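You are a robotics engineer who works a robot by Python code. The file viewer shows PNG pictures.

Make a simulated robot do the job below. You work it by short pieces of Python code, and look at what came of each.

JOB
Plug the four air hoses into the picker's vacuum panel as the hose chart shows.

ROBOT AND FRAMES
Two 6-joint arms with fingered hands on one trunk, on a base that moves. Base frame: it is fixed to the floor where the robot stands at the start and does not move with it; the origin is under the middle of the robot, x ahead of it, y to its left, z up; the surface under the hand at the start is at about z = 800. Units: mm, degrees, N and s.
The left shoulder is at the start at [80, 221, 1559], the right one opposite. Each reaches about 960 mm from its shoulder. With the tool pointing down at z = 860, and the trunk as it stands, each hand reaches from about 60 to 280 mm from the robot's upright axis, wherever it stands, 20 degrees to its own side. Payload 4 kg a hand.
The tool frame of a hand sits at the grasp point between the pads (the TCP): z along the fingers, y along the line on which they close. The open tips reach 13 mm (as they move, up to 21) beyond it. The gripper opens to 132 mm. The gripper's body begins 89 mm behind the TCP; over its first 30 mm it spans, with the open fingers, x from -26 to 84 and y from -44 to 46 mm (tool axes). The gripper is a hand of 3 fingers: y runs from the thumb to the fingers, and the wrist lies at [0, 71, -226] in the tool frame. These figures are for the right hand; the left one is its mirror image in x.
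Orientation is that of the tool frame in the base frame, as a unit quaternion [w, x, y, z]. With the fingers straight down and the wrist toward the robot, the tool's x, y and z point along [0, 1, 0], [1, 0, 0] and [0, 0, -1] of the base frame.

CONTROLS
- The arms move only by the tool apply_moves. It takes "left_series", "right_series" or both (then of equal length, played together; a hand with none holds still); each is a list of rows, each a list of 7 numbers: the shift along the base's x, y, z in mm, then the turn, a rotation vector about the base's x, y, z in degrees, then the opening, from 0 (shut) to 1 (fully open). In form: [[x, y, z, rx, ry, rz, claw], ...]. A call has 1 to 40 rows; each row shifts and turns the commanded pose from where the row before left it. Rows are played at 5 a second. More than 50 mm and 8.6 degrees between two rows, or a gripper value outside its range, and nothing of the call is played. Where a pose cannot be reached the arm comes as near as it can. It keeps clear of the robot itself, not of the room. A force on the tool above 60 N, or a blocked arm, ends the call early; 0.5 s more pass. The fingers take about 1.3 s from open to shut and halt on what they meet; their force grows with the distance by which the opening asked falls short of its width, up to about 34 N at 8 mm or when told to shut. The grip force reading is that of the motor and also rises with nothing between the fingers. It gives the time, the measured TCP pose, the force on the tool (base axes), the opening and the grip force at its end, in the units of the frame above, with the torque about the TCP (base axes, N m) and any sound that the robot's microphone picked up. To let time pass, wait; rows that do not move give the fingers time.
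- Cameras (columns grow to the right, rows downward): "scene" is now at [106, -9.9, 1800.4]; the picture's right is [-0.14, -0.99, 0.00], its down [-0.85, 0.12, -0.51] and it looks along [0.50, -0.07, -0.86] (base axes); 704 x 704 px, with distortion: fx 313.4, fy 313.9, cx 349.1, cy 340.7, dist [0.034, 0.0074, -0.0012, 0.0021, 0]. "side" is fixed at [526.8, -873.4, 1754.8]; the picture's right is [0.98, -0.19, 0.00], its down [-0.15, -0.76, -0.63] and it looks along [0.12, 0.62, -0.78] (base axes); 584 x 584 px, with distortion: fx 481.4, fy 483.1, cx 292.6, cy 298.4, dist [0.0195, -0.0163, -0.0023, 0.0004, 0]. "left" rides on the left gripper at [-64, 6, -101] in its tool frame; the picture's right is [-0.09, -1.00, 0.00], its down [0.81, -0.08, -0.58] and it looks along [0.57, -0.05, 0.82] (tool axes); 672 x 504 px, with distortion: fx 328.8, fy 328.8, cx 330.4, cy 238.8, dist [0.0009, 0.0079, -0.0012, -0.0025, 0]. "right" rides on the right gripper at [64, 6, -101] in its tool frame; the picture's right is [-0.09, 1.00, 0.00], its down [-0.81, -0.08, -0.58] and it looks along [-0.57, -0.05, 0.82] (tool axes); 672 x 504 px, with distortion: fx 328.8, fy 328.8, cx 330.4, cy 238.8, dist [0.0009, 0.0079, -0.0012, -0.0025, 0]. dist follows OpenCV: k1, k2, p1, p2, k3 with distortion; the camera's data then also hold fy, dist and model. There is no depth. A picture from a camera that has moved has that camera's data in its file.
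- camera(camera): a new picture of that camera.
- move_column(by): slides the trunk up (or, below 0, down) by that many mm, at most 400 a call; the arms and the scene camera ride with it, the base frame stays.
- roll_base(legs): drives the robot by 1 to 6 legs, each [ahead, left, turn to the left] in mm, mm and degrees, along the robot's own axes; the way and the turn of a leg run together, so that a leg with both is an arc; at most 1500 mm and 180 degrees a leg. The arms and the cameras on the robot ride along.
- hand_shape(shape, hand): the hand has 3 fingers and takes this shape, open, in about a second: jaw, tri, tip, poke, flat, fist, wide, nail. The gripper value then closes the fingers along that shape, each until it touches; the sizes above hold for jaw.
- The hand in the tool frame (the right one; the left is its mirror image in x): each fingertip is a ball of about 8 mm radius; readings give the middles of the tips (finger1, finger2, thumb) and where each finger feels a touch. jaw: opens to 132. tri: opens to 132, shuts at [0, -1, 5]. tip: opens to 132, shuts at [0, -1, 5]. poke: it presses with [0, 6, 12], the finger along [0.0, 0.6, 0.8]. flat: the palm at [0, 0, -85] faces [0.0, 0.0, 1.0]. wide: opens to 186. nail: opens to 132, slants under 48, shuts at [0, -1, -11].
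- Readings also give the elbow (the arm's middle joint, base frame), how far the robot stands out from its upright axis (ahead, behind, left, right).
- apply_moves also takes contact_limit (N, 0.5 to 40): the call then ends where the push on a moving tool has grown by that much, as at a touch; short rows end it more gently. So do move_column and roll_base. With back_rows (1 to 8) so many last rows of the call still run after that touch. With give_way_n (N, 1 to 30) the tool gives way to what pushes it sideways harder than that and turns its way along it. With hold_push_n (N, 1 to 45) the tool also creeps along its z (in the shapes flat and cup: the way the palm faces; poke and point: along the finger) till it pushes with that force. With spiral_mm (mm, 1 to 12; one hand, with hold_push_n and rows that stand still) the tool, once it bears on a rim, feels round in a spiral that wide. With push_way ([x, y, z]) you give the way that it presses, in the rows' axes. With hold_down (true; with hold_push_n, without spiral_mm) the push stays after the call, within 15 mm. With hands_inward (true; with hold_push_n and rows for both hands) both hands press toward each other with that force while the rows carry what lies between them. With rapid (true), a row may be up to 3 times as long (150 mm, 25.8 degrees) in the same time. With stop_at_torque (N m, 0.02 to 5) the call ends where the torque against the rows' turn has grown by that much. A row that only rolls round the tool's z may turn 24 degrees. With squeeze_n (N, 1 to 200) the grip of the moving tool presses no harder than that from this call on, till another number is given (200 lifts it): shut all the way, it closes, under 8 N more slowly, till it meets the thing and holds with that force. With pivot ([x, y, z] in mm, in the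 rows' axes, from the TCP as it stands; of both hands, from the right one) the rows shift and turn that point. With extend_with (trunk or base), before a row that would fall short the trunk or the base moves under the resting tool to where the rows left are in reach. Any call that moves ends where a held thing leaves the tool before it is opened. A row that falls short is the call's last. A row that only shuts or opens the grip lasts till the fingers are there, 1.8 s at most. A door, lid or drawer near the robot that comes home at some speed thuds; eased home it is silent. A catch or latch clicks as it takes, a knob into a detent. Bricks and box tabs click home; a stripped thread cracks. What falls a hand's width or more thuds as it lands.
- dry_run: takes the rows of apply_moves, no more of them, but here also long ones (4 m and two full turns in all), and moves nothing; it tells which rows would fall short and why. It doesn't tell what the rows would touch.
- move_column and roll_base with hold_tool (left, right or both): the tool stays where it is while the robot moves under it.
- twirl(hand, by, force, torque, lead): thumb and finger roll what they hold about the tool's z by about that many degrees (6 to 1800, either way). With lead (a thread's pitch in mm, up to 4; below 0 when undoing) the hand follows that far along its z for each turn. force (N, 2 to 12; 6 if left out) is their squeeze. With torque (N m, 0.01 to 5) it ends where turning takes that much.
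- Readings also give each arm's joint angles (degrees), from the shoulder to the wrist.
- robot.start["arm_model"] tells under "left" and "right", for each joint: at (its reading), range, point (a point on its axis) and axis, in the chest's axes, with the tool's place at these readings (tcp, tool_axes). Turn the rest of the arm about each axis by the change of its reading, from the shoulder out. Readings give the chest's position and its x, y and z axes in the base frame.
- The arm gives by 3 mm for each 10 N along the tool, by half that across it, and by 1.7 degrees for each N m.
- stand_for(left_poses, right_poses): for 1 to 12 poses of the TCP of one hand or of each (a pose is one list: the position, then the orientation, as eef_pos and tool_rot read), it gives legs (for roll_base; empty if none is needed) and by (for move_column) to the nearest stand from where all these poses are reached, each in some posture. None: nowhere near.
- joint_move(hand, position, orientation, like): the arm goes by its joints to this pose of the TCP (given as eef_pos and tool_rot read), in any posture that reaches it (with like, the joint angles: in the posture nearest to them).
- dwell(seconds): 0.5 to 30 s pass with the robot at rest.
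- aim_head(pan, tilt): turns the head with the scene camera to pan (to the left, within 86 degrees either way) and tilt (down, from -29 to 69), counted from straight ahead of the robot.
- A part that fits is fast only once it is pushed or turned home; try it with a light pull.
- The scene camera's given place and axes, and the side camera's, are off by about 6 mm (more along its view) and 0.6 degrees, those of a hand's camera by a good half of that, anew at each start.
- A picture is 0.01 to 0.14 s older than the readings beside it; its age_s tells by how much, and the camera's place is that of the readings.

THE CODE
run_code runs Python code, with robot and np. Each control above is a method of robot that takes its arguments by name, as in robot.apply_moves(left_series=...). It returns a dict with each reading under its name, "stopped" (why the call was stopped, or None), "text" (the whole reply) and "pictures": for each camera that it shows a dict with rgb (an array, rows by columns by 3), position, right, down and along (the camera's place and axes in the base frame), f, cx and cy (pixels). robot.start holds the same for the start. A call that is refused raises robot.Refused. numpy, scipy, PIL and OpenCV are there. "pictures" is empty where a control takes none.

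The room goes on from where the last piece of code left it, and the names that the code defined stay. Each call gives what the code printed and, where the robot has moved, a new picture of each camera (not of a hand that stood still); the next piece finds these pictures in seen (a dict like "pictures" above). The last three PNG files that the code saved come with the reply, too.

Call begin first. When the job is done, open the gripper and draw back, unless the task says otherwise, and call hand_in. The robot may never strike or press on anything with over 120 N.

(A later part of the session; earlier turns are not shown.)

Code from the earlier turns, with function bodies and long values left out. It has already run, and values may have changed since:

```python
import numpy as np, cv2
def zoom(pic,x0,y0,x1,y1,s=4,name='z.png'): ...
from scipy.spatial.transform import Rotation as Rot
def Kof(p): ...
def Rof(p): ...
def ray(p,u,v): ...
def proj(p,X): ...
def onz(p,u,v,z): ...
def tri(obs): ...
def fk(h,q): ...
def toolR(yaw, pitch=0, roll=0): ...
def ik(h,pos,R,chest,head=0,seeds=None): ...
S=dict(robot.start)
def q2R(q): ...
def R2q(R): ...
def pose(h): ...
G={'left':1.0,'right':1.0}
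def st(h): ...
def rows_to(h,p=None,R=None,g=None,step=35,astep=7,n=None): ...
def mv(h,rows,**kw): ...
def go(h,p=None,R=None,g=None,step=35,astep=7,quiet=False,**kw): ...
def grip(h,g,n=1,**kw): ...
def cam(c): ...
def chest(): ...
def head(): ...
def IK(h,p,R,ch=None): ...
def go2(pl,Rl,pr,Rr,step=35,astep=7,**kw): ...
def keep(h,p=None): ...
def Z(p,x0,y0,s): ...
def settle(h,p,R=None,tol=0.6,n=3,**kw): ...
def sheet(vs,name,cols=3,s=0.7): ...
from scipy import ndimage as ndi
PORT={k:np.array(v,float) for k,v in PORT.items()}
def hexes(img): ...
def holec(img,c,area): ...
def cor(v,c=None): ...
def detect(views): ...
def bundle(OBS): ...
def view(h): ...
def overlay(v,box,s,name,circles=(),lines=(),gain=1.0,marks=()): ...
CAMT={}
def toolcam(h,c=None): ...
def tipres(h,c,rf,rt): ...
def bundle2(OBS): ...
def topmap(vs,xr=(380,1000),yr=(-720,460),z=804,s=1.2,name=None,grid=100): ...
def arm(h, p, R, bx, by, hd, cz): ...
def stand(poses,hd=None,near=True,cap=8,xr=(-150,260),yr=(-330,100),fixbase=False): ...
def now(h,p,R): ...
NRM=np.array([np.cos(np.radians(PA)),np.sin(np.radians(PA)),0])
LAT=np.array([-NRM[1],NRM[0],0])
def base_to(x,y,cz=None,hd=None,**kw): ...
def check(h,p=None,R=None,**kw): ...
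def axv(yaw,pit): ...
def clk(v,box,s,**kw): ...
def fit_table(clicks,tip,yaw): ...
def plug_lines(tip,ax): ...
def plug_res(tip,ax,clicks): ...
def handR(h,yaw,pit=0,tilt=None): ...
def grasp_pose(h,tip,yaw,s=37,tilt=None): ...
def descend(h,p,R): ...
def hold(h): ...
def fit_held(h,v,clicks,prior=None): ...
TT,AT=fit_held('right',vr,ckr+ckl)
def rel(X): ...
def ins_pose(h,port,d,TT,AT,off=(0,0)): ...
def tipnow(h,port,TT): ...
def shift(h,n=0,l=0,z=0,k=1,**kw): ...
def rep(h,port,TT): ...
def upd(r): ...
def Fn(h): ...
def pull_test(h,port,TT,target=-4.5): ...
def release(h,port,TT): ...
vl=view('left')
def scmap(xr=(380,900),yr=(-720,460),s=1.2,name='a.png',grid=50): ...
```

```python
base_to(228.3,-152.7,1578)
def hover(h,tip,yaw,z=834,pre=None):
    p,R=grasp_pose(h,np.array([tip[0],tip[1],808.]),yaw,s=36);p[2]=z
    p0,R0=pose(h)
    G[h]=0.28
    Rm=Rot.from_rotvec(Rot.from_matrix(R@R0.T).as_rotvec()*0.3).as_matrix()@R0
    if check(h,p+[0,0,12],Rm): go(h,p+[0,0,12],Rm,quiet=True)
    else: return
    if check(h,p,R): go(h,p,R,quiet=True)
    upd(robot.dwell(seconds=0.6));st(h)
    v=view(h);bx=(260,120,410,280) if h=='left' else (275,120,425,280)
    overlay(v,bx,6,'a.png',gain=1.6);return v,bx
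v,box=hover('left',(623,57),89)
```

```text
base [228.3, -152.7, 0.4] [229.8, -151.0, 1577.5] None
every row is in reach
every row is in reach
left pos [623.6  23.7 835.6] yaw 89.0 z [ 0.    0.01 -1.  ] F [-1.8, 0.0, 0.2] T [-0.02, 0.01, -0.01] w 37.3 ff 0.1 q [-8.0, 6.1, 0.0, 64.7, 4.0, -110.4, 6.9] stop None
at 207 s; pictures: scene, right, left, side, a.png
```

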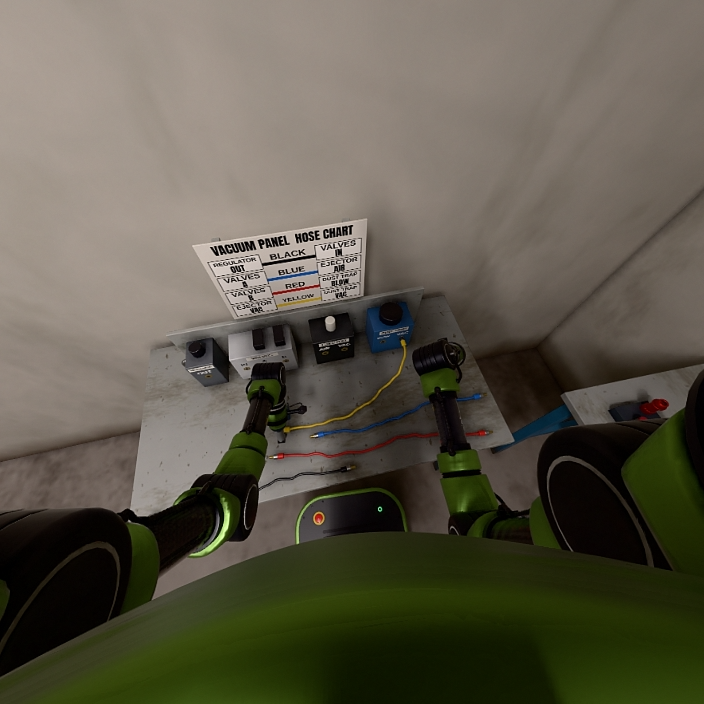

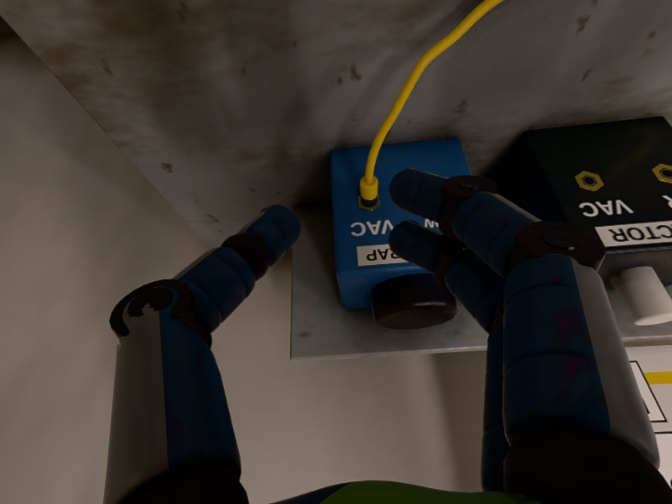

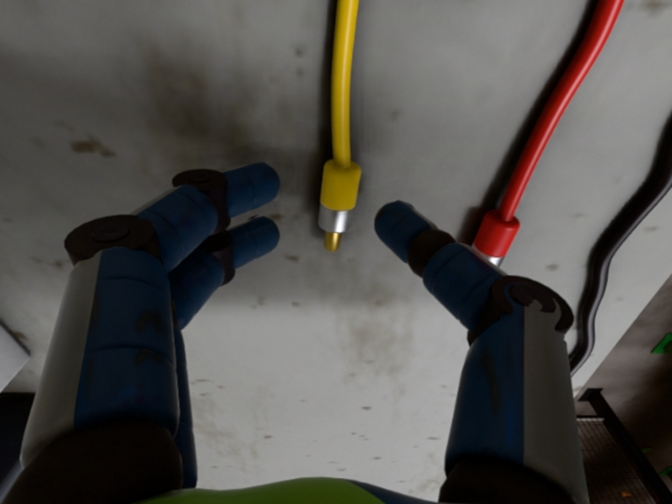

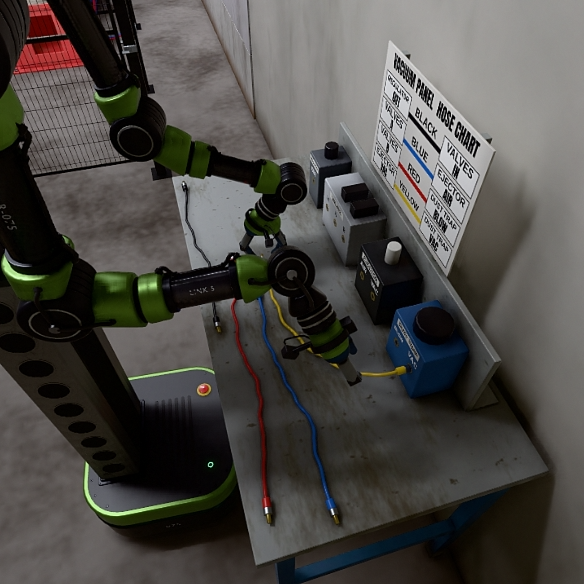

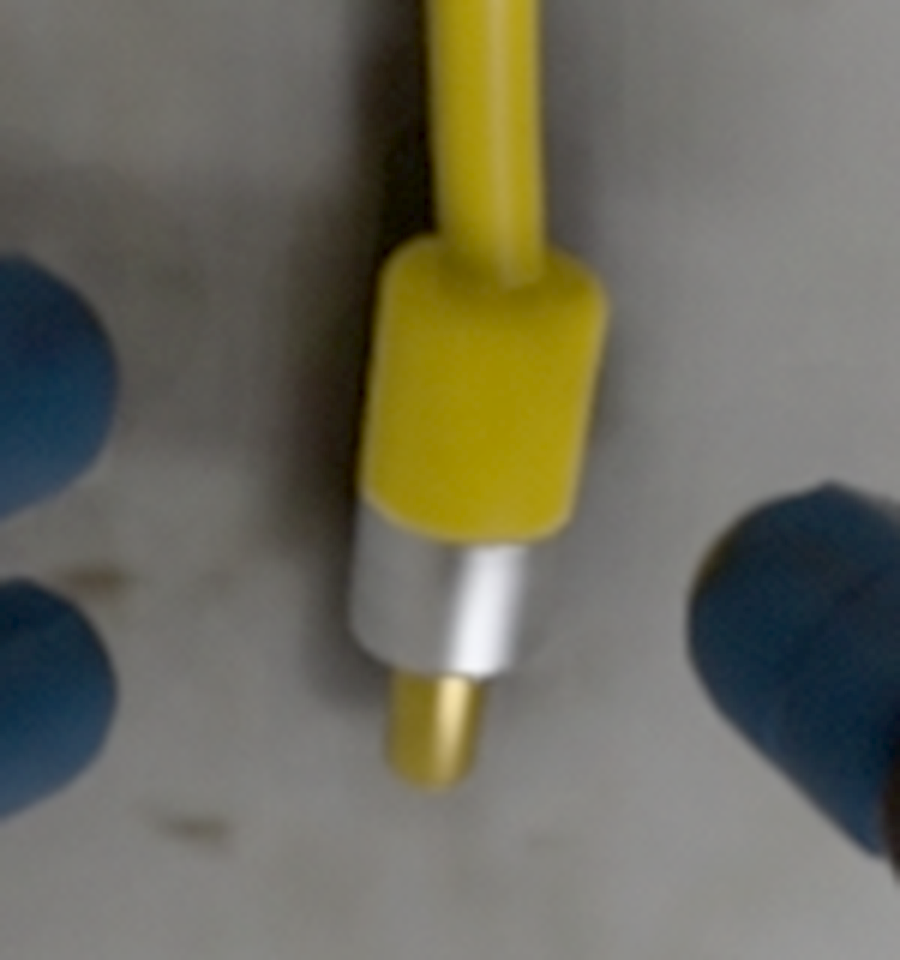

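```python
def view(h):
    p=cam(h);pos,R=pose(h);d=dict(p);d.update(h=h,pos=pos,R=R,tips=np.array(S[h+'_fingertips']))
    Rm=R@CAMT[h][1];d.update(position=pos+R@CAMT[h][0],right=Rm[:,0],down=Rm[:,1],along=Rm[:,2]);return d
def fproj(c,X):
    Xc=(X-c['position'])@Rof(c);xn=Xc[:,0]/Xc[:,2];yn=Xc[:,1]/Xc[:,2];k1,k2,p1,p2,_=c['dist'];r2=xn**2+yn**2;f=1+k1*r2+k2*r2**2
    return np.stack([(xn*f+2*p1*xn*yn+p2*(r2+2*xn**2))*c['f']+c['cx'],(yn*f+p1*(r2+2*yn**2)+2*p2*xn*yn)*c['fy']+c['cy']],1)
def outline(c,tip,ax,smax=43):
    # 3D edge points with 3D normals
    o=c['position'];e=(o-tip)-ax*((o-tip)@ax);D=np.linalg.norm(e);e/=D;w=np.cross(ax,e);Pn=[];Nn=[]
    for r,ss in [(8.05,np.arange(17,smax,1.5)),(4,np.arange(3.5,11,1.2))]:
        for sg in(1,-1):
            n=e*r/D+sg*w*np.sqrt(1-(r/D)**2)
            for s in ss: Pn.append(tip-s*ax+r*n);Nn.append(n)
    for s in (16,28):
        for t in np.radians(np.linspace(-60,60,11)):
            n=e*np.cos(t)+w*np.sin(t);Pn.append(tip-s*ax+8*n);Nn.append(ax+0.6*w*np.sin(t))
    C=tip-3.6*ax;d=(C-o)/np.linalg.norm(C-o);u=ax-d*(ax@d);u/=np.linalg.norm(u)
    for t in np.radians(np.linspace(-50,50,7)):
        n=u*np.cos(t)+w*np.sin(t);Pn.append(C+4*n);Nn.append(n)
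    Pn=np.array(Pn);Nn=np.array(Nn);uv=fproj(c,Pn);nn=fproj(c,Pn+0.2*Nn)-uv;return uv,nn/np.linalg.norm(nn,axis=1)[:,None]
def gradimg(v,sig):
    g=np.sqrt(cv2.GaussianBlur(v['rgb'].astype(np.float32),(0,0),sig)+6);return cv2.Sobel(g,cv2.CV_32F,1,0,ksize=3)/8,cv2.Sobel(g,cv2.CV_32F,0,1,ksize=3)/8
def samp(im,uv): return np.stack([ndi.map_coordinates(im[...,k],[uv[:,1],uv[:,0]],order=1,mode='nearest') for k in range(3)],1)
def escore(c,gr,tip,ax,smax=43):
    uv,nn=outline(c,tip,ax,smax);g=samp(gr[0],uv)*nn[:,:1]+samp(gr[1],uv)*nn[:,1:];return np.mean(np.sqrt(np.linalg.norm(g,axis=1)+0.01))
from scipy.optimize import minimize
def auto_table(v,tip,yaw,box,rng=7,yr=10):
    c=cor(v);gr=gradimg(v,1.5)
    cand=sorted(((-escore(c,gr,np.array([tip[0]+dx,tip[1]+dy,808]),axv(yaw+da,0)),dx,dy,da) for dx in np.arange(-rng,rng+.1,1.4) for dy in np.arange(-rng,rng+.1,1.4) for da in np.arange(-yr,yr+.1,4)))[:6]
    gr=gradimg(v,0.8)
    f=lambda x:-escore(c,gr,np.array([x[0],x[1],808]),axv(x[2],0))
    rs=[minimize(f,x0,method='Nelder-Mead',options=dict(initial_simplex=np.vstack([x0,x0+np.diag([.6,.6,2])]),xatol=.02,fatol=1e-5)) for x0 in [np.array([tip[0]+k[1],tip[1]+k[2],yaw+k[3]]) for k in cand]]
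    r=min(rs,key=lambda r:r.fun);t=np.array([r.x[0],r.x[1],808]);print('plug',r.x,'score',-r.fun)
    overlay(v,box,5,'a.png',lines=plug_lines(t,axv(r.x[2],0)),gain=1.6);return t,r.x[2]
v=view('left')
tip,yaw=auto_table(v,(623,57),85,box)
ck=clk(v,box,6,side=[(380,290),(608,310),(352,600),(574,500)],nside=[(390,720),(481,720)],c28=(465,545),c16=(455,678),tip=(430,794));fit_table(ck,tip,yaw)
```

```text
plug [619.52  57.25  88.43] score 1.1316446770113067
tip [619.52  57.57  88.15] res [ 0.21  0.14 -0.07  0.09 -0.2  -0.3  -0.    0.09  0.1 ]
at 207 s; pictures: a.png
```

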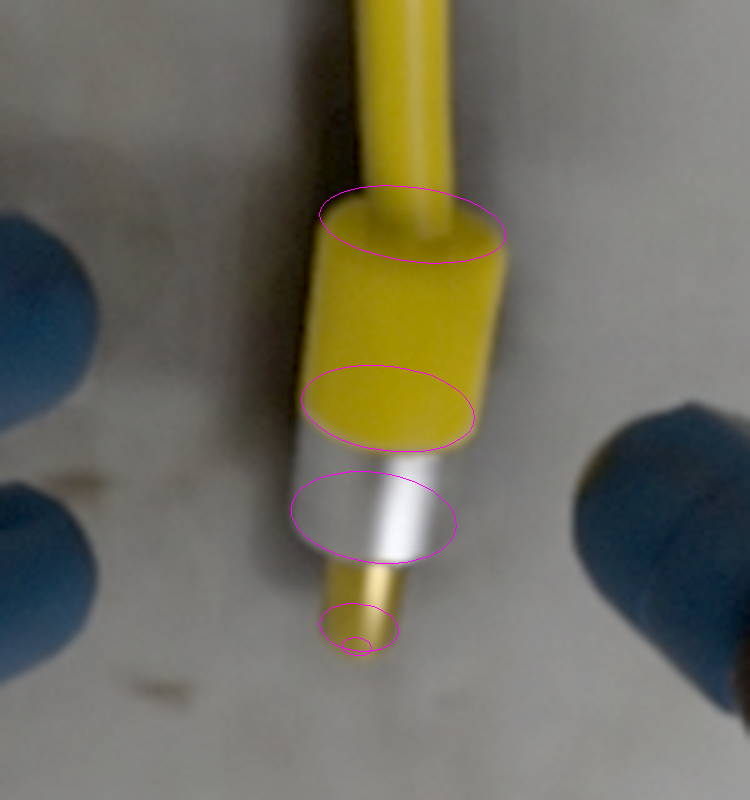

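```python
BOXH={'left':(255,160,405,320),'right':(275,160,425,320)}
def pick(h,tip,yaw,s=35.5):
    p,R=grasp_pose(h,tip,yaw,s=s);G[h]=0.24
    p0,_=pose(h);go(h,[p[0],p[1],min(p0[2],828)],R,step=8,astep=3,quiet=True)
    go(h,p+[0,0,4],R,step=5,quiet=True,contact_limit=5)
    for i in range(3):
        upd(robot.dwell(seconds=0.6));v=view(h);tip,yaw=auto_table(v,tip,yaw,BOXH[h],rng=2.8,yr=4)
        p,R=grasp_pose(h,tip,yaw,s=s);e=(p+[0,0,4]-pose(h)[0]);print('err',pose(h)[1].T@e)
        if np.linalg.norm(e[:2])<0.8: break
        go(h,p+[0,0,4],R,quiet=True)
    mv(h,[[0,0,0,0,0,0,G[h]]]*8,hold_push_n=4);st(h)
    if pose(h)[0][2]>817: print('too high',S.get(h+'_touch'));return False
    G[h]=0
    mv(h,[[0,0,0,0,0,0,0]]*4,hold_push_n=4,squeeze_n=10);st(h);hold(h)
    mv(h,[[0,0,4,0,0,0,0]]*3);hold(h)
    for sq in (14,20): mv(h,[[0,0,0,0,0,0,0]]*4,squeeze_n=sq)
    upd(robot.dwell(seconds=1));st(h);hold(h)
    v=view(h);overlay(v,BOXH[h],5,'b.png',gain=1.6);return True
pick('left',tip,yaw)
```

```text
plug [619.5  55.5  88.1] score 1.1606077916950308
err [-1.42 -0.26 -1.83]
plug [620.55  57.7   87.85] score 1.1340685344789065
err [ 1.73 -0.15  1.12]
plug [619.34  56.95  87.96] score 1.1679883102680588
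err [-0.29 -0.12 -1.51]
left pos [619.6  20.3 815.1] yaw 87.9 z [-0.    0.02 -1.  ] F [-0.7, 0.7, 4.3] T [-0.03, 0.04, 0.0] w 31.7 ff 0.1 q [-8.9, 7.5, 0.0, 59.0, 3.4, -106.4, 6.5] stop None
left pos [619.9  20.  815.1] yaw 87.9 z [ 0.    0.02 -1.  ] F [0.5, -0.1, 3.1] T [-0.03, -0.06, -0.02] w 11.7 ff 9.7 q [-8.9, 7.4, 0.0, 59.1, 3.4, -106.3, 6.6] stop None
w 11.7 ff 9.7 tips [[-12.1, 13.5, 4.8], [11.9, 13.4, 5.1], [0.2, -15.2, 4.7]] touch [[-12.0, 9.2, 9.4], [11.0, 7.5, 6.3], [-0.4, -8.0, 4.1]] stop None
w 11.7 ff 9.6 tips [[-12.1, 13.5, 4.8], [11.9, 13.4, 5.1], [0.2, -15.2, 4.7]] touch [[-9.9, 7.8, 5.5], [10.7, 7.1, 6.3], [0.4, -7.6, 3.9]] stop None
left pos [618.1  21.7 825.2] yaw 87.9 z [-0.    0.02 -1.  ] F [-0.8, 0.1, 0.2] T [-0.01, 0.01, 0.01] w 12.1 ff 20.3 q [-8.9, 6.2, 0.0, 62.7, 3.4, -108.7, 6.7] stop None
w 12.1 ff 20.3 tips [[-12.1, 13.5, 4.8], [11.9, 13.4, 5.1], [0.6, -13.8, 2.7]] touch [[-9.7, 8.2, 5.8], [10.8, 6.7, 5.7], [-0.6, -7.8, 4.5]] stop None
at 219 s; pictures: scene, left, side, a.png, b.png
```

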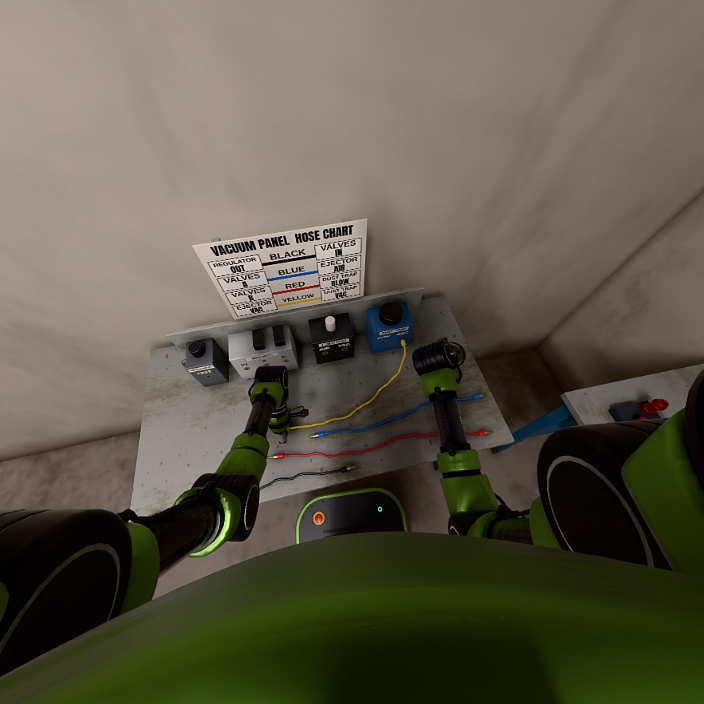

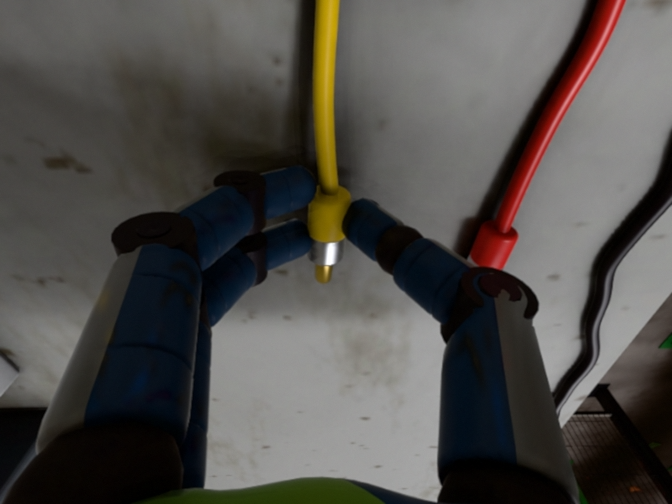

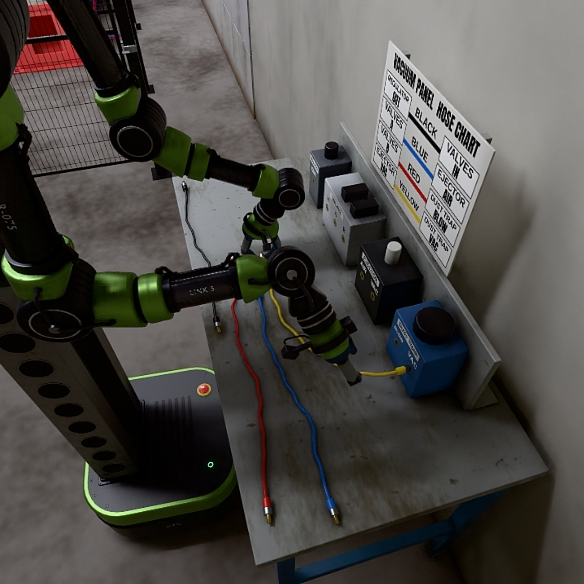

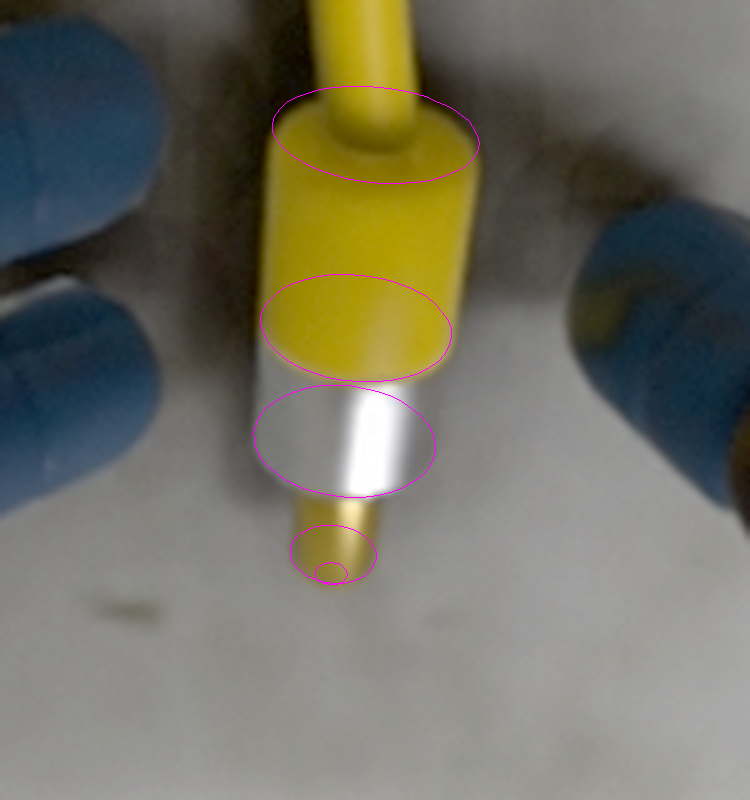

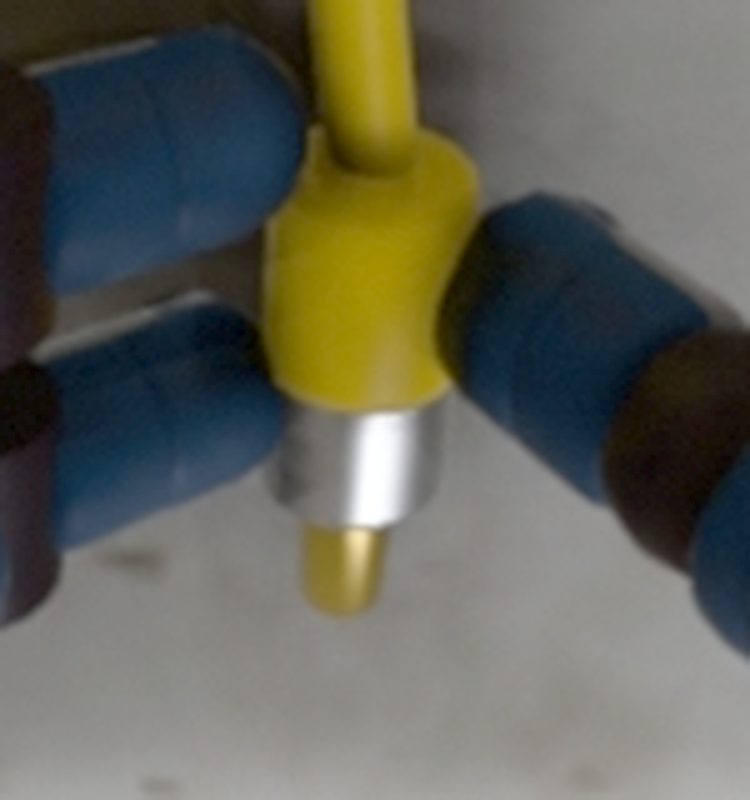

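```python
def carry(h,p,R):
    print(now(h,p,R))
    if check(h,p,R,step=12,astep=4): go(h,p,R,step=12,astep=4);hold(h);return True
carry('left',[690,-60,850],toolR(45,1))
upd(robot.move_column(by=-120,hold_tool='left'));st('left');st('right')
carry('left',[785,-200,882],toolR(4,1))
```

```text
[ 11. -23.  20.  47. 104.]
every row is in reach
left pos [690.2 -59.2 851.2] yaw 45.0 z [ 0.02  0.01 -1.  ] F [0.2, -0.6, -0.1] T [0.0, -0.04, -0.02] w 12.1 ff 20.3 q [-23.7, 19.1, 0.0, 49.7, -15.2, -105.7, -20.5] stop None
w 12.1 ff 20.3 tips [[-12.1, 13.5, 4.8], [11.9, 13.4, 5.1], [0.6, -13.8, 2.7]] touch [[-10.2, 8.4, 6.5], [10.6, 7.3, 6.0], [0.5, -8.3, 4.3]] stop None
left pos [689.7 -59.  851.4] yaw 45.2 z [ 0.02  0.01 -1.  ] F [-0.5, 0.4, -0.3] T [0.0, 0.04, -0.03] w 12.0 ff 20.1 q [-23.7, 15.4, 0.0, 62.7, -16.1, -114.6, -23.1] stop None
right pos [ 722.1 -438.6  956. ] yaw -175.0 z [ 0.42  0.04 -0.91] F [0.0, 0.2, -0.3] T [-0.02, 0.0, 0.02] w 34.5 ff 0.1 q [1.4, -11.4, 0.0, 107.6, -39.6, -71.6, -82.1] stop None
[-99. -36.  48.  12.  88.]
left hand would fall short: row 15 (row 15: the arm is stretched; short by 11.0 mm and 2.0 degrees; the last pose is in reach with the trunk moved by -50.0 mm; with extend_with the robot looks for a place from which the rows are in reach)
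at 223 s; pictures: scene, right, left, side
```

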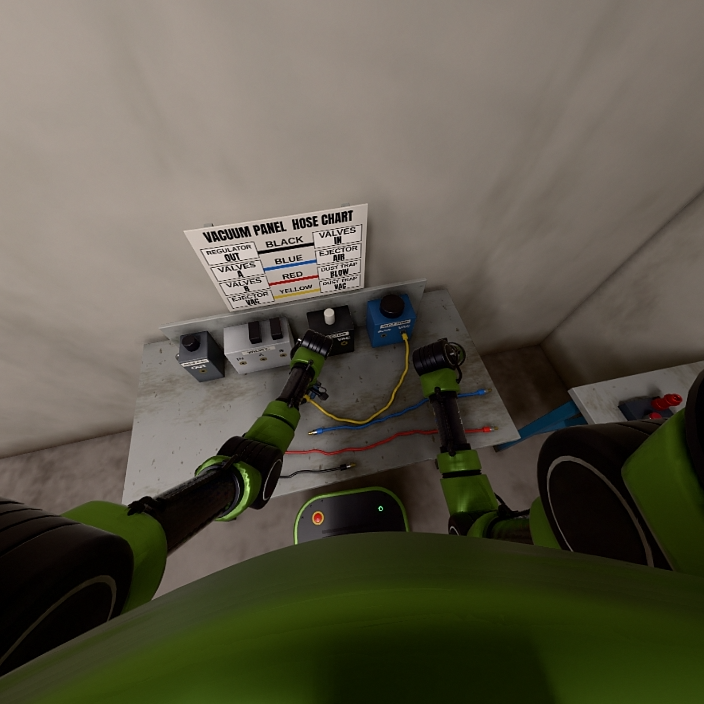

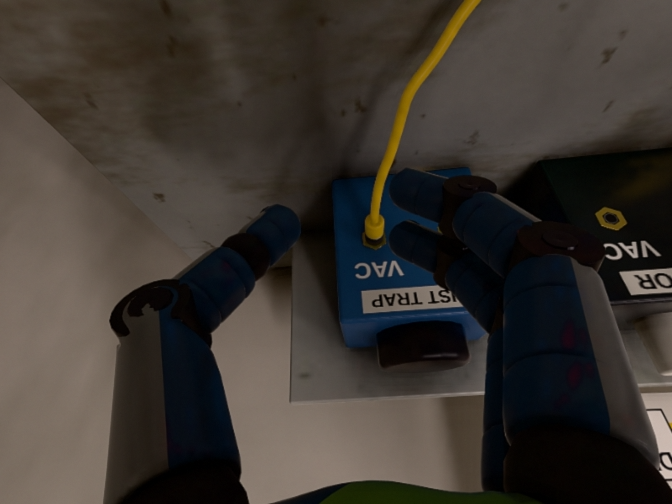

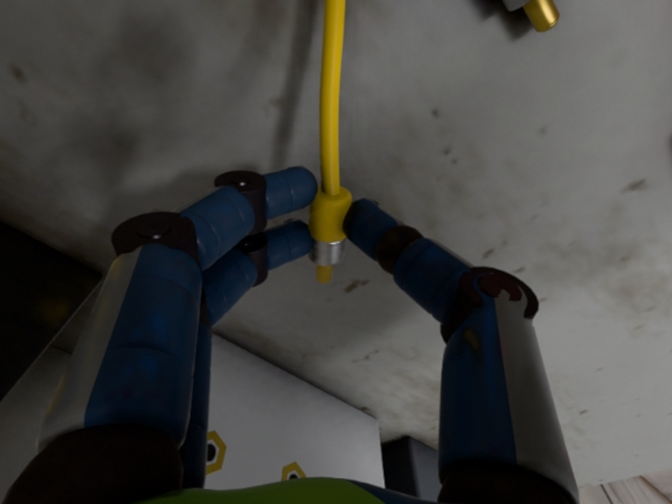

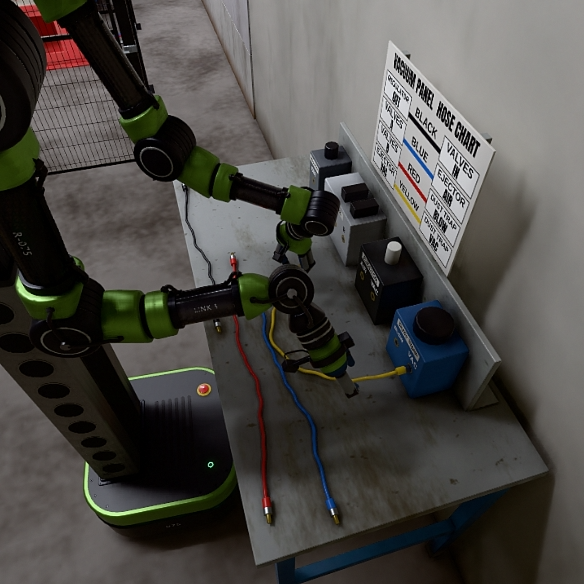

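```python
print(chest())
carry('left',[735,-140,872],toolR(8,1))
pi=PORT['eVAC']-20*NRM+[0,0,7]
stand([('left',pi,toolR(4,2))],cap=14)
base_to(240,-230,1470,hold_tool='both');st('left');st('right')
carry('left',[790,-200,882],toolR(4,1))
```

```text
[ 231.1 -151.4 1536.6]
[ 13. -33.  25.  51. 102.]
every row is in reach
left pos [ 733.9 -140.7  871.7] yaw 7.8 z [ 0.01  0.   -1.  ] F [0.3, -0.6, -0.7] T [-0.03, -0.01, -0.01] w 11.7 ff 20.2 q [-33.7, 24.5, 0.0, 52.6, -30.4, -103.4, -48.8] stop None
w 11.7 ff 20.2 tips [[-12.7, 12.0, 4.7], [11.5, 11.8, 5.6], [0.4, -14.5, 4.4]] touch [[-9.9, 7.1, 5.7], [10.8, 5.9, 6.5], [0.3, -7.7, 4.9]] stop None
stand 260.0 -230.0 0.4 1500.0 margin 14.0 [[14.0, -28.0, 31.0, 50.0, 101.0]]
base [242.8, -229.6, 0.4] [243.8, -227.5, 1470.5] None
left pos [ 734.2 -139.5  871.6] yaw 7.9 z [ 0.01  0.   -1.  ] F [0.8, 0.8, 0.2] T [0.01, -0.01, -0.02] w 11.7 ff 19.6 q [-26.4, 13.1, 0.0, 80.6, -36.0, -113.4, -64.7] stop None
right pos [ 722.2 -436.2  956.3] yaw -175.1 z [ 0.43  0.04 -0.9 ] F [0.4, 1.0, 0.2] T [-0.01, 0.0, -0.03] w 34.5 ff 0.1 q [-13.3, -10.9, 0.0, 118.3, -43.2, -89.5, -78.6] stop None
[  6. -29.  26.  63. 109.]
every row is in reach
left pos [ 790.5 -199.9  882.9] yaw 3.8 z [ 0.02  0.01 -1.  ] F [-0.6, 0.0, -0.6] T [0.01, 0.01, 0.0] w 11.7 ff 20.0 q [-30.0, 25.7, 0.0, 64.0, -35.6, -109.5, -62.4] stop None
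w 11.7 ff 20.0 tips [[-12.7, 12.0, 4.7], [11.5, 11.8, 5.6], [0.4, -14.5, 4.4]] touch [[-9.9, 6.5, 5.6], [11.2, 6.0, 5.6], [-0.3, -7.7, 5.2]] stop None
at 232 s; pictures: scene, left, side
```

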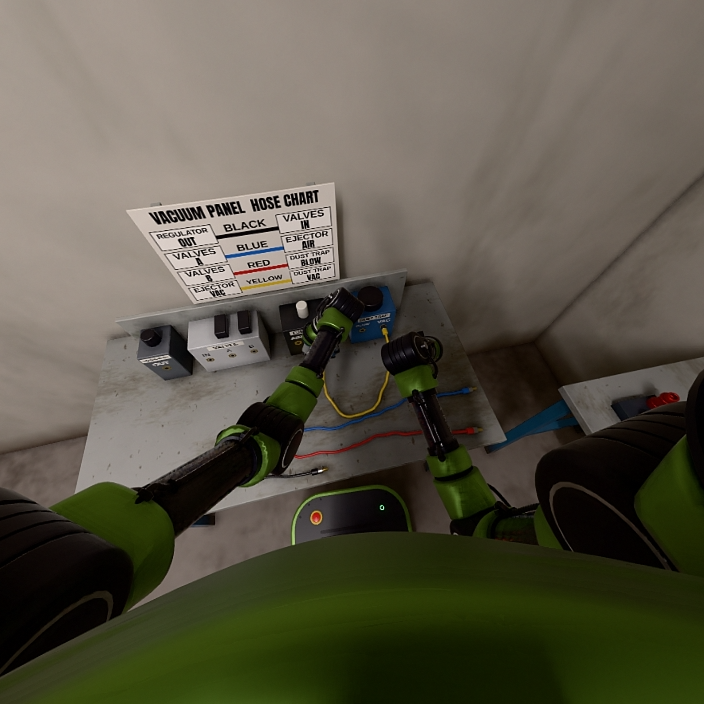

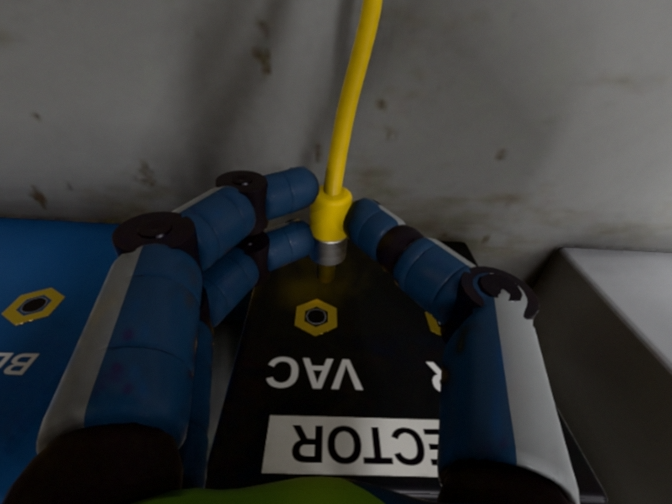

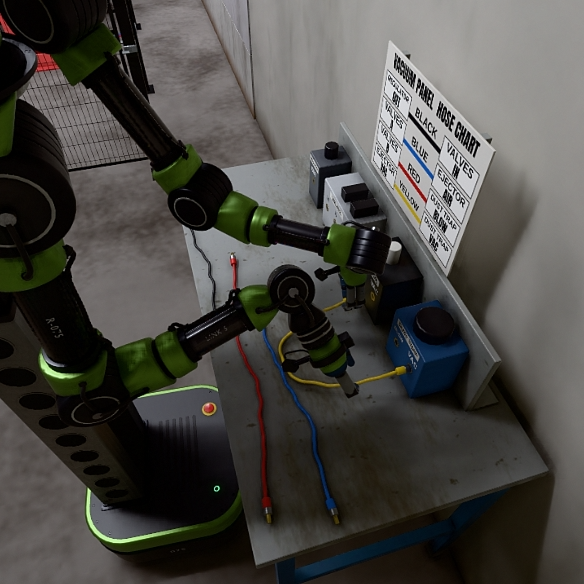

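```python
def auto_held(h,v,box=None,name='a.png',init=None):
    c=toolcam(h);sg=-1 if h=='right' else 1
    tips=v['tips'];fc=fproj(c,tips);fr=np.array([8.6,8.6,10.3])*c['f']/np.linalg.norm(tips-c['position'],axis=1)
    def mk(x):
        ax=np.array([sg,np.tan(np.radians(x[3])),np.tan(np.radians(x[4]))]);ax/=np.linalg.norm(ax);return np.array([sg*x[0],x[1],x[2]]),ax
    def f(x,gr,pw=1):
        t,ax=mk(x);uv,nn=outline(c,t,ax);w=np.clip(np.min(np.linalg.norm(uv[:,None]-fc[None],axis=2)-fr,1)/2,0,1)
        g=np.sqrt(np.linalg.norm(samp(gr[0],uv)*nn[:,:1]+samp(gr[1],uv)*nn[:,1:],axis=1)+0.01)
        mid=t-37*ax
        return -np.sum(w*g)/np.sum(w)+pw*(0.004*(mid[2]-6.0)**2+0.001*(x[4]-1)**2)
    gr=gradimg(v,1.5)
    cand=sorted(([a,b,6.7,d,1] for a in np.arange(32,41,1.) for b in np.arange(-7,5.1,1) for d in np.arange(-12,8.1,3)),key=lambda x:f(x,gr))[:5] if init is None else [init]
    gr=gradimg(v,0.8)
    rs=[minimize(f,np.array(x0,float),args=(gr,),method='Nelder-Mead',options=dict(initial_simplex=np.vstack([x0,np.array(x0)+np.diag([.6,.6,.6,2,2])]),xatol=.02,fatol=1e-5,maxfev=1500)) for x0 in cand]
    r=min(rs,key=lambda r:r.fun);t,ax=mk(r.x);print('held',r.x,'mid',t-37*ax,'score',-r.fun,[round(-q.fun,3) for q in rs])
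    if name: overlay(v,box or BOXH[h][:3]+(350,),5,name,lines=plug_lines(v['pos']+v['R']@t,v['R']@ax),gain=1.8)
    return t,ax,r.x
def port_seen(v,port):
    c=cor(v);pr=proj(c,PORT[port]);hs=[x for x in hexes(v['rgb']) if np.linalg.norm(pr-x[:2])<14]
    if not hs:
        img=(255*(v['rgb']/255.)**0.7).astype(np.uint8);hs=[x for x in hexes(img) if np.linalg.norm(pr-x[:2])<14]
    if not hs: print('port not found');return None
    o,d=ray(c,*hs[0][2:4]);X=o+d*((PORT[port]-o)@NRM)/(d@NRM);e=X-PORT[port];print('port seen - model: l,z',round(e@LAT,2),round(e[2],2));return X
upd(robot.dwell(seconds=0.6));v=view('left')
TT,AT,xh=auto_held('left',v);port_seen(v,'eVAC')
```

```text
held [37.02 -2.81  9.07 -2.41  2.94] mid [ 0.1  -1.26  7.17] score 0.9633266922463974 [np.float64(0.963), np.float64(0.963), np.float64(0.963), np.float64(0.963), np.float64(0.963)]
port seen - model: l,z 0.18 1.49
at 233 s; pictures: scene, side, a.png
```

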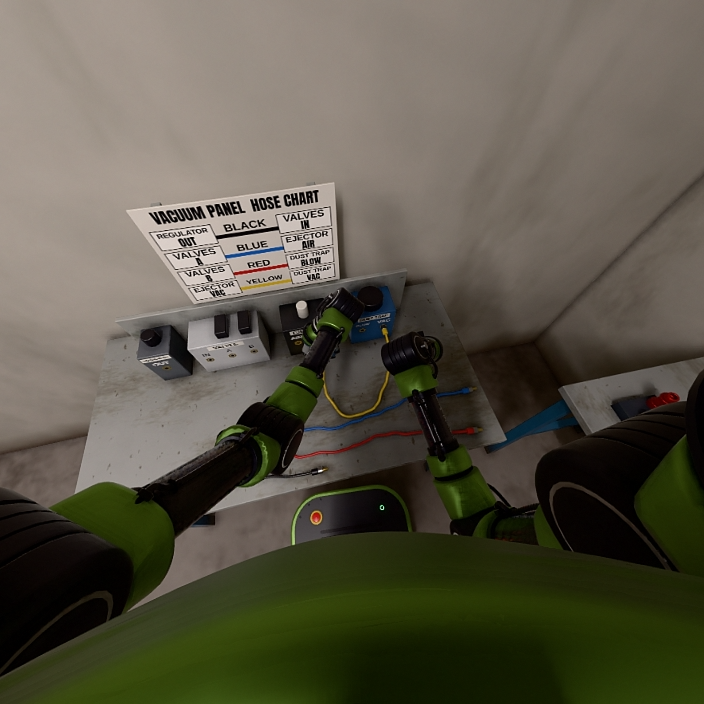

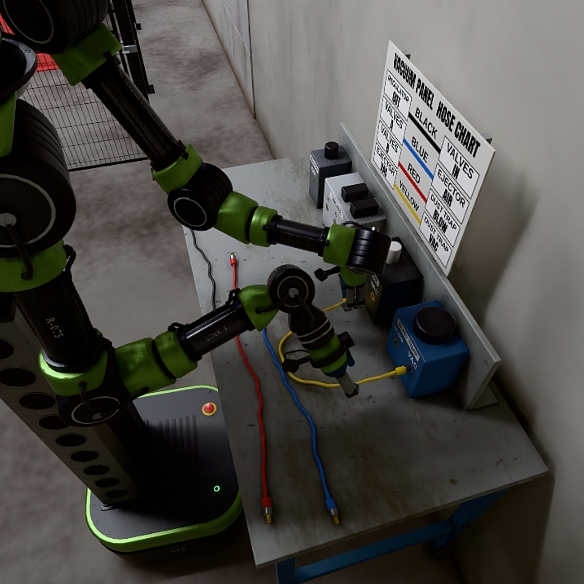

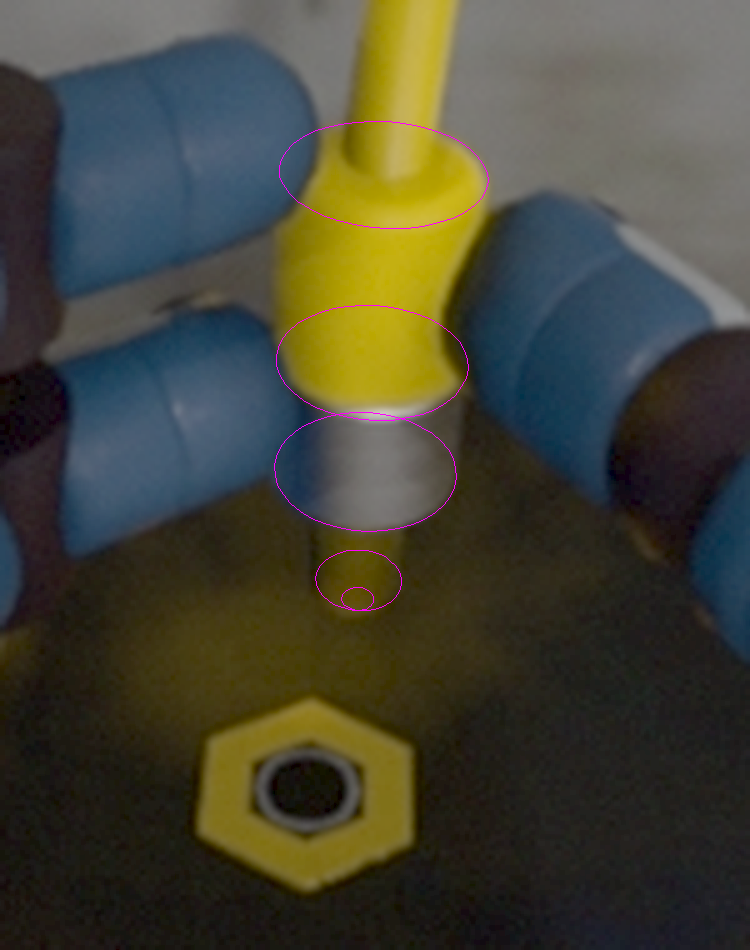

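```python
Ro=toolR(255,-35);po=[768,-335,905]
print(now('right',po,Ro))
if check('right',po,Ro,g=0.7): go('right',po,Ro,g=0.7,step=20,astep=6,contact_limit=8)
upd(robot.dwell(seconds=0.6));st('left')
vl=view('left');vr=view('right')
def obsbox(v,X,w=75,hh=50):
    u=proj(cor(v),X);return (int(u[0]-w),int(u[1]-hh),int(u[0]+w),int(u[1]+hh))
bo=obsbox(vr,vl['pos']+vl['R']@TT)
overlay(vr,bo,8,'a.png',gain=2.0,lines=plug_lines(vl['pos']+vl['R']@TT,vl['R']@AT),marks=[PORT['eVAC']]);print(bo)
```

```text
[ 27.   1.  -6. 101.  48.]
every row is in reach
right pos [ 765.8 -333.9  906.8] yaw -105.2 z [ 0.15  0.56 -0.82] F [-0.9, -0.2, -0.1] T [0.01, 0.01, 0.0] w 93.7 ff 0.1 q [-0.7, -6.5, 0.0, 102.7, 19.1, -48.0, -157.1] stop None
left pos [ 790.9 -199.4  882. ] yaw 3.8 z [ 0.02  0.01 -1.  ] F [1.1, -0.3, -0.6] T [0.01, 0.0, 0.01] w 11.7 ff 20.0 q [-30.0, 25.6, 0.0, 64.0, -35.5, -109.4, -62.3] stop None
(245, 209, 395, 309)
at 239 s; pictures: scene, right, side, a.png
```

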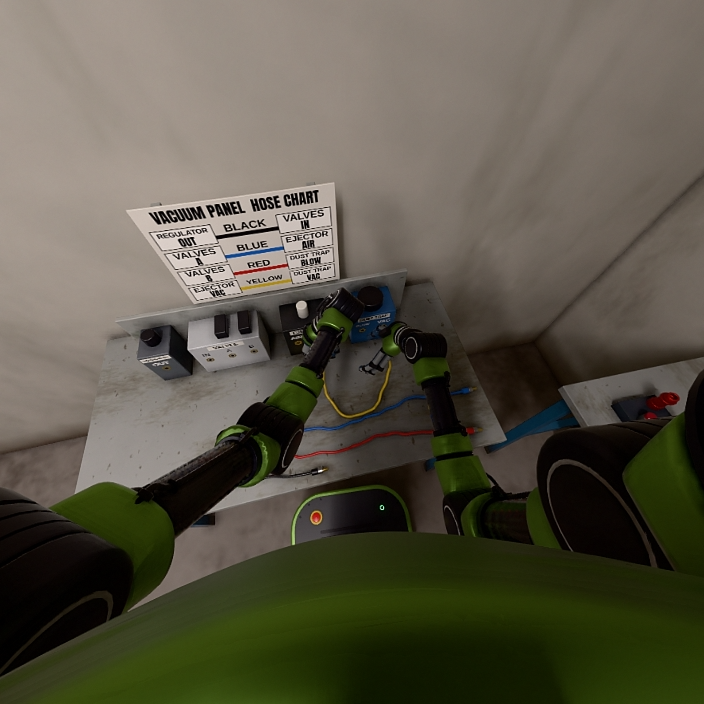

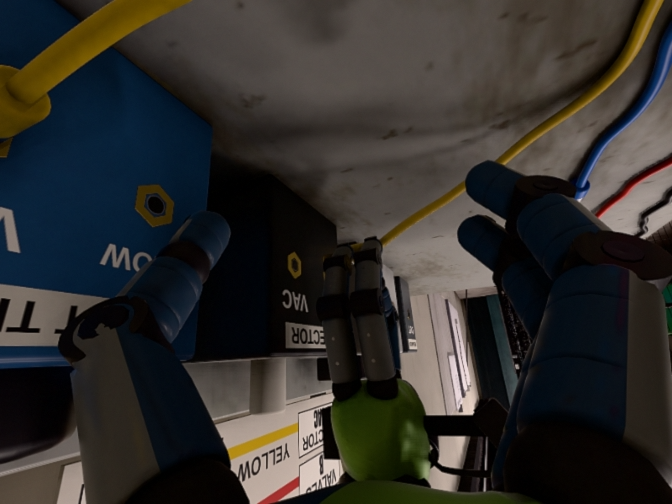

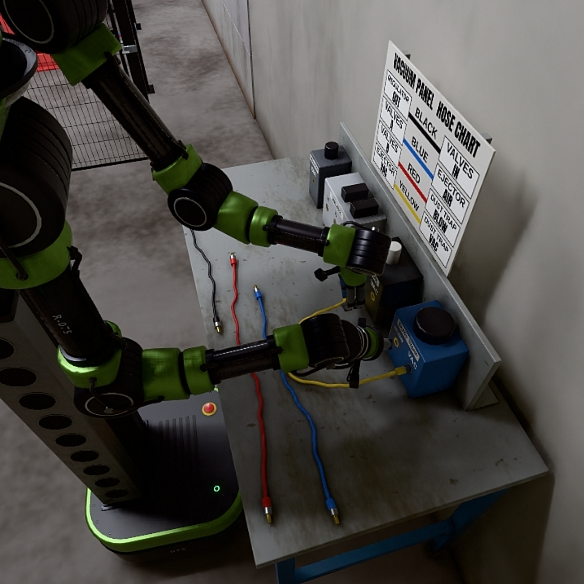

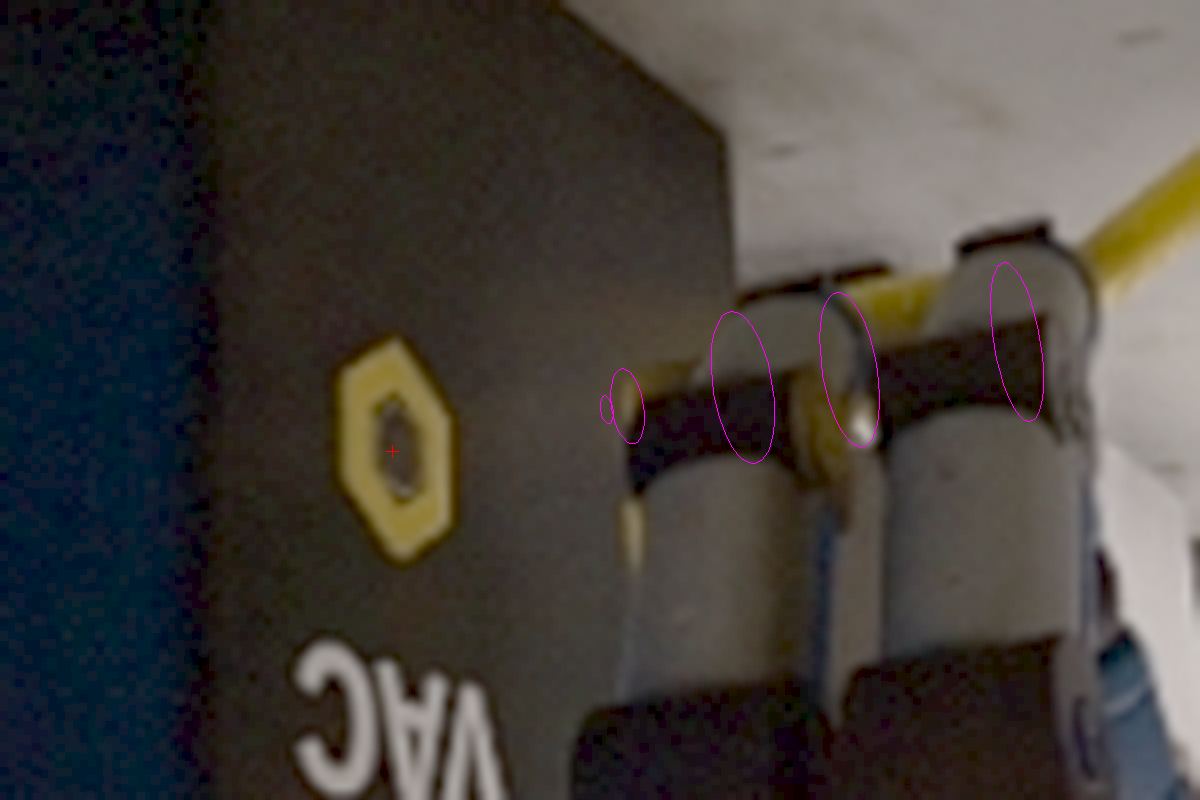

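```python
def approach(h,port,TT,AT):
    p,R=ins_pose(h,port,15,TT,AT);print(now(h,p,R),now(h,p+31*NRM,R))
    go(h,p,R,step=8,astep=3,quiet=True,contact_limit=5);upd(robot.dwell(seconds=0.5));go(h,p,R,quiet=True)
    E=[]
    for i in range(4):
        shift(h,2.2,k=1);upd(robot.dwell(seconds=0.5));v=view(h);X=port_seen(v,port)
        t=v['pos']+v['R']@TT;e=PORT[port]-t;e2=(X-t) if X is not None else e
        E.append([e@NRM+2.2*(i-3),e2@LAT,(e[2]+e2[2])/2])
    E=np.array(E);print(E);e=E.mean(0)
    shift(h,e[0]-4,e[1],e[2],k=2);upd(robot.dwell(seconds=0.5));rep(h,port,TT)
    v=view(h);u=proj(cor(v),v['pos']+v['R']@TT);bx=(int(u[0]-50),int(u[1]-60),int(u[0]+50),int(u[1]+45))
    t=v['pos']+v['R']@TT;a=v['R']@AT
    overlay(v,bx,8,'a.png',gain=2.0,lines=plug_lines(t,a)+[np.array([t,t+4*a])],marks=[t+4*a])
def feed(h,port,TT):
    for i in range(5):
        shift(h,3,k=3,contact_limit=7);rep(h,port,TT)
        if S['stopped'] or Fn(h)>7.5: break
    upd(robot.dwell(seconds=0.5));rep(h,port,TT);hold(h)
    v=view(h);overlay(v,BOXH[h],5,'b.png',gain=2.0)
approach('left','eVAC',TT,AT)
```

```text
[  8. -30.  26.  62. 107.] [ 12. -28.  32.  54. 103.]
port seen - model: l,z 0.37 1.09
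port seen - model: l,z 0.1 0.6
port seen - model: l,z -0.2 -0.14
port seen - model: l,z -1.17 0.31
[[ 4.9  -2.23  0.19]
 [ 5.42 -2.22  0.64]
 [ 5.15 -2.08  0.37]
 [ 5.58 -1.66  0.4 ]]
tip n,l,z [-3.65 -1.3  -1.04] F n,l,z [ 0.08 -0.21 -0.2 ] T [0.02, 0.02, 0.01] w 11.7 ff 20.4 | None []
at 248 s; pictures: scene, left, side, a.png
```

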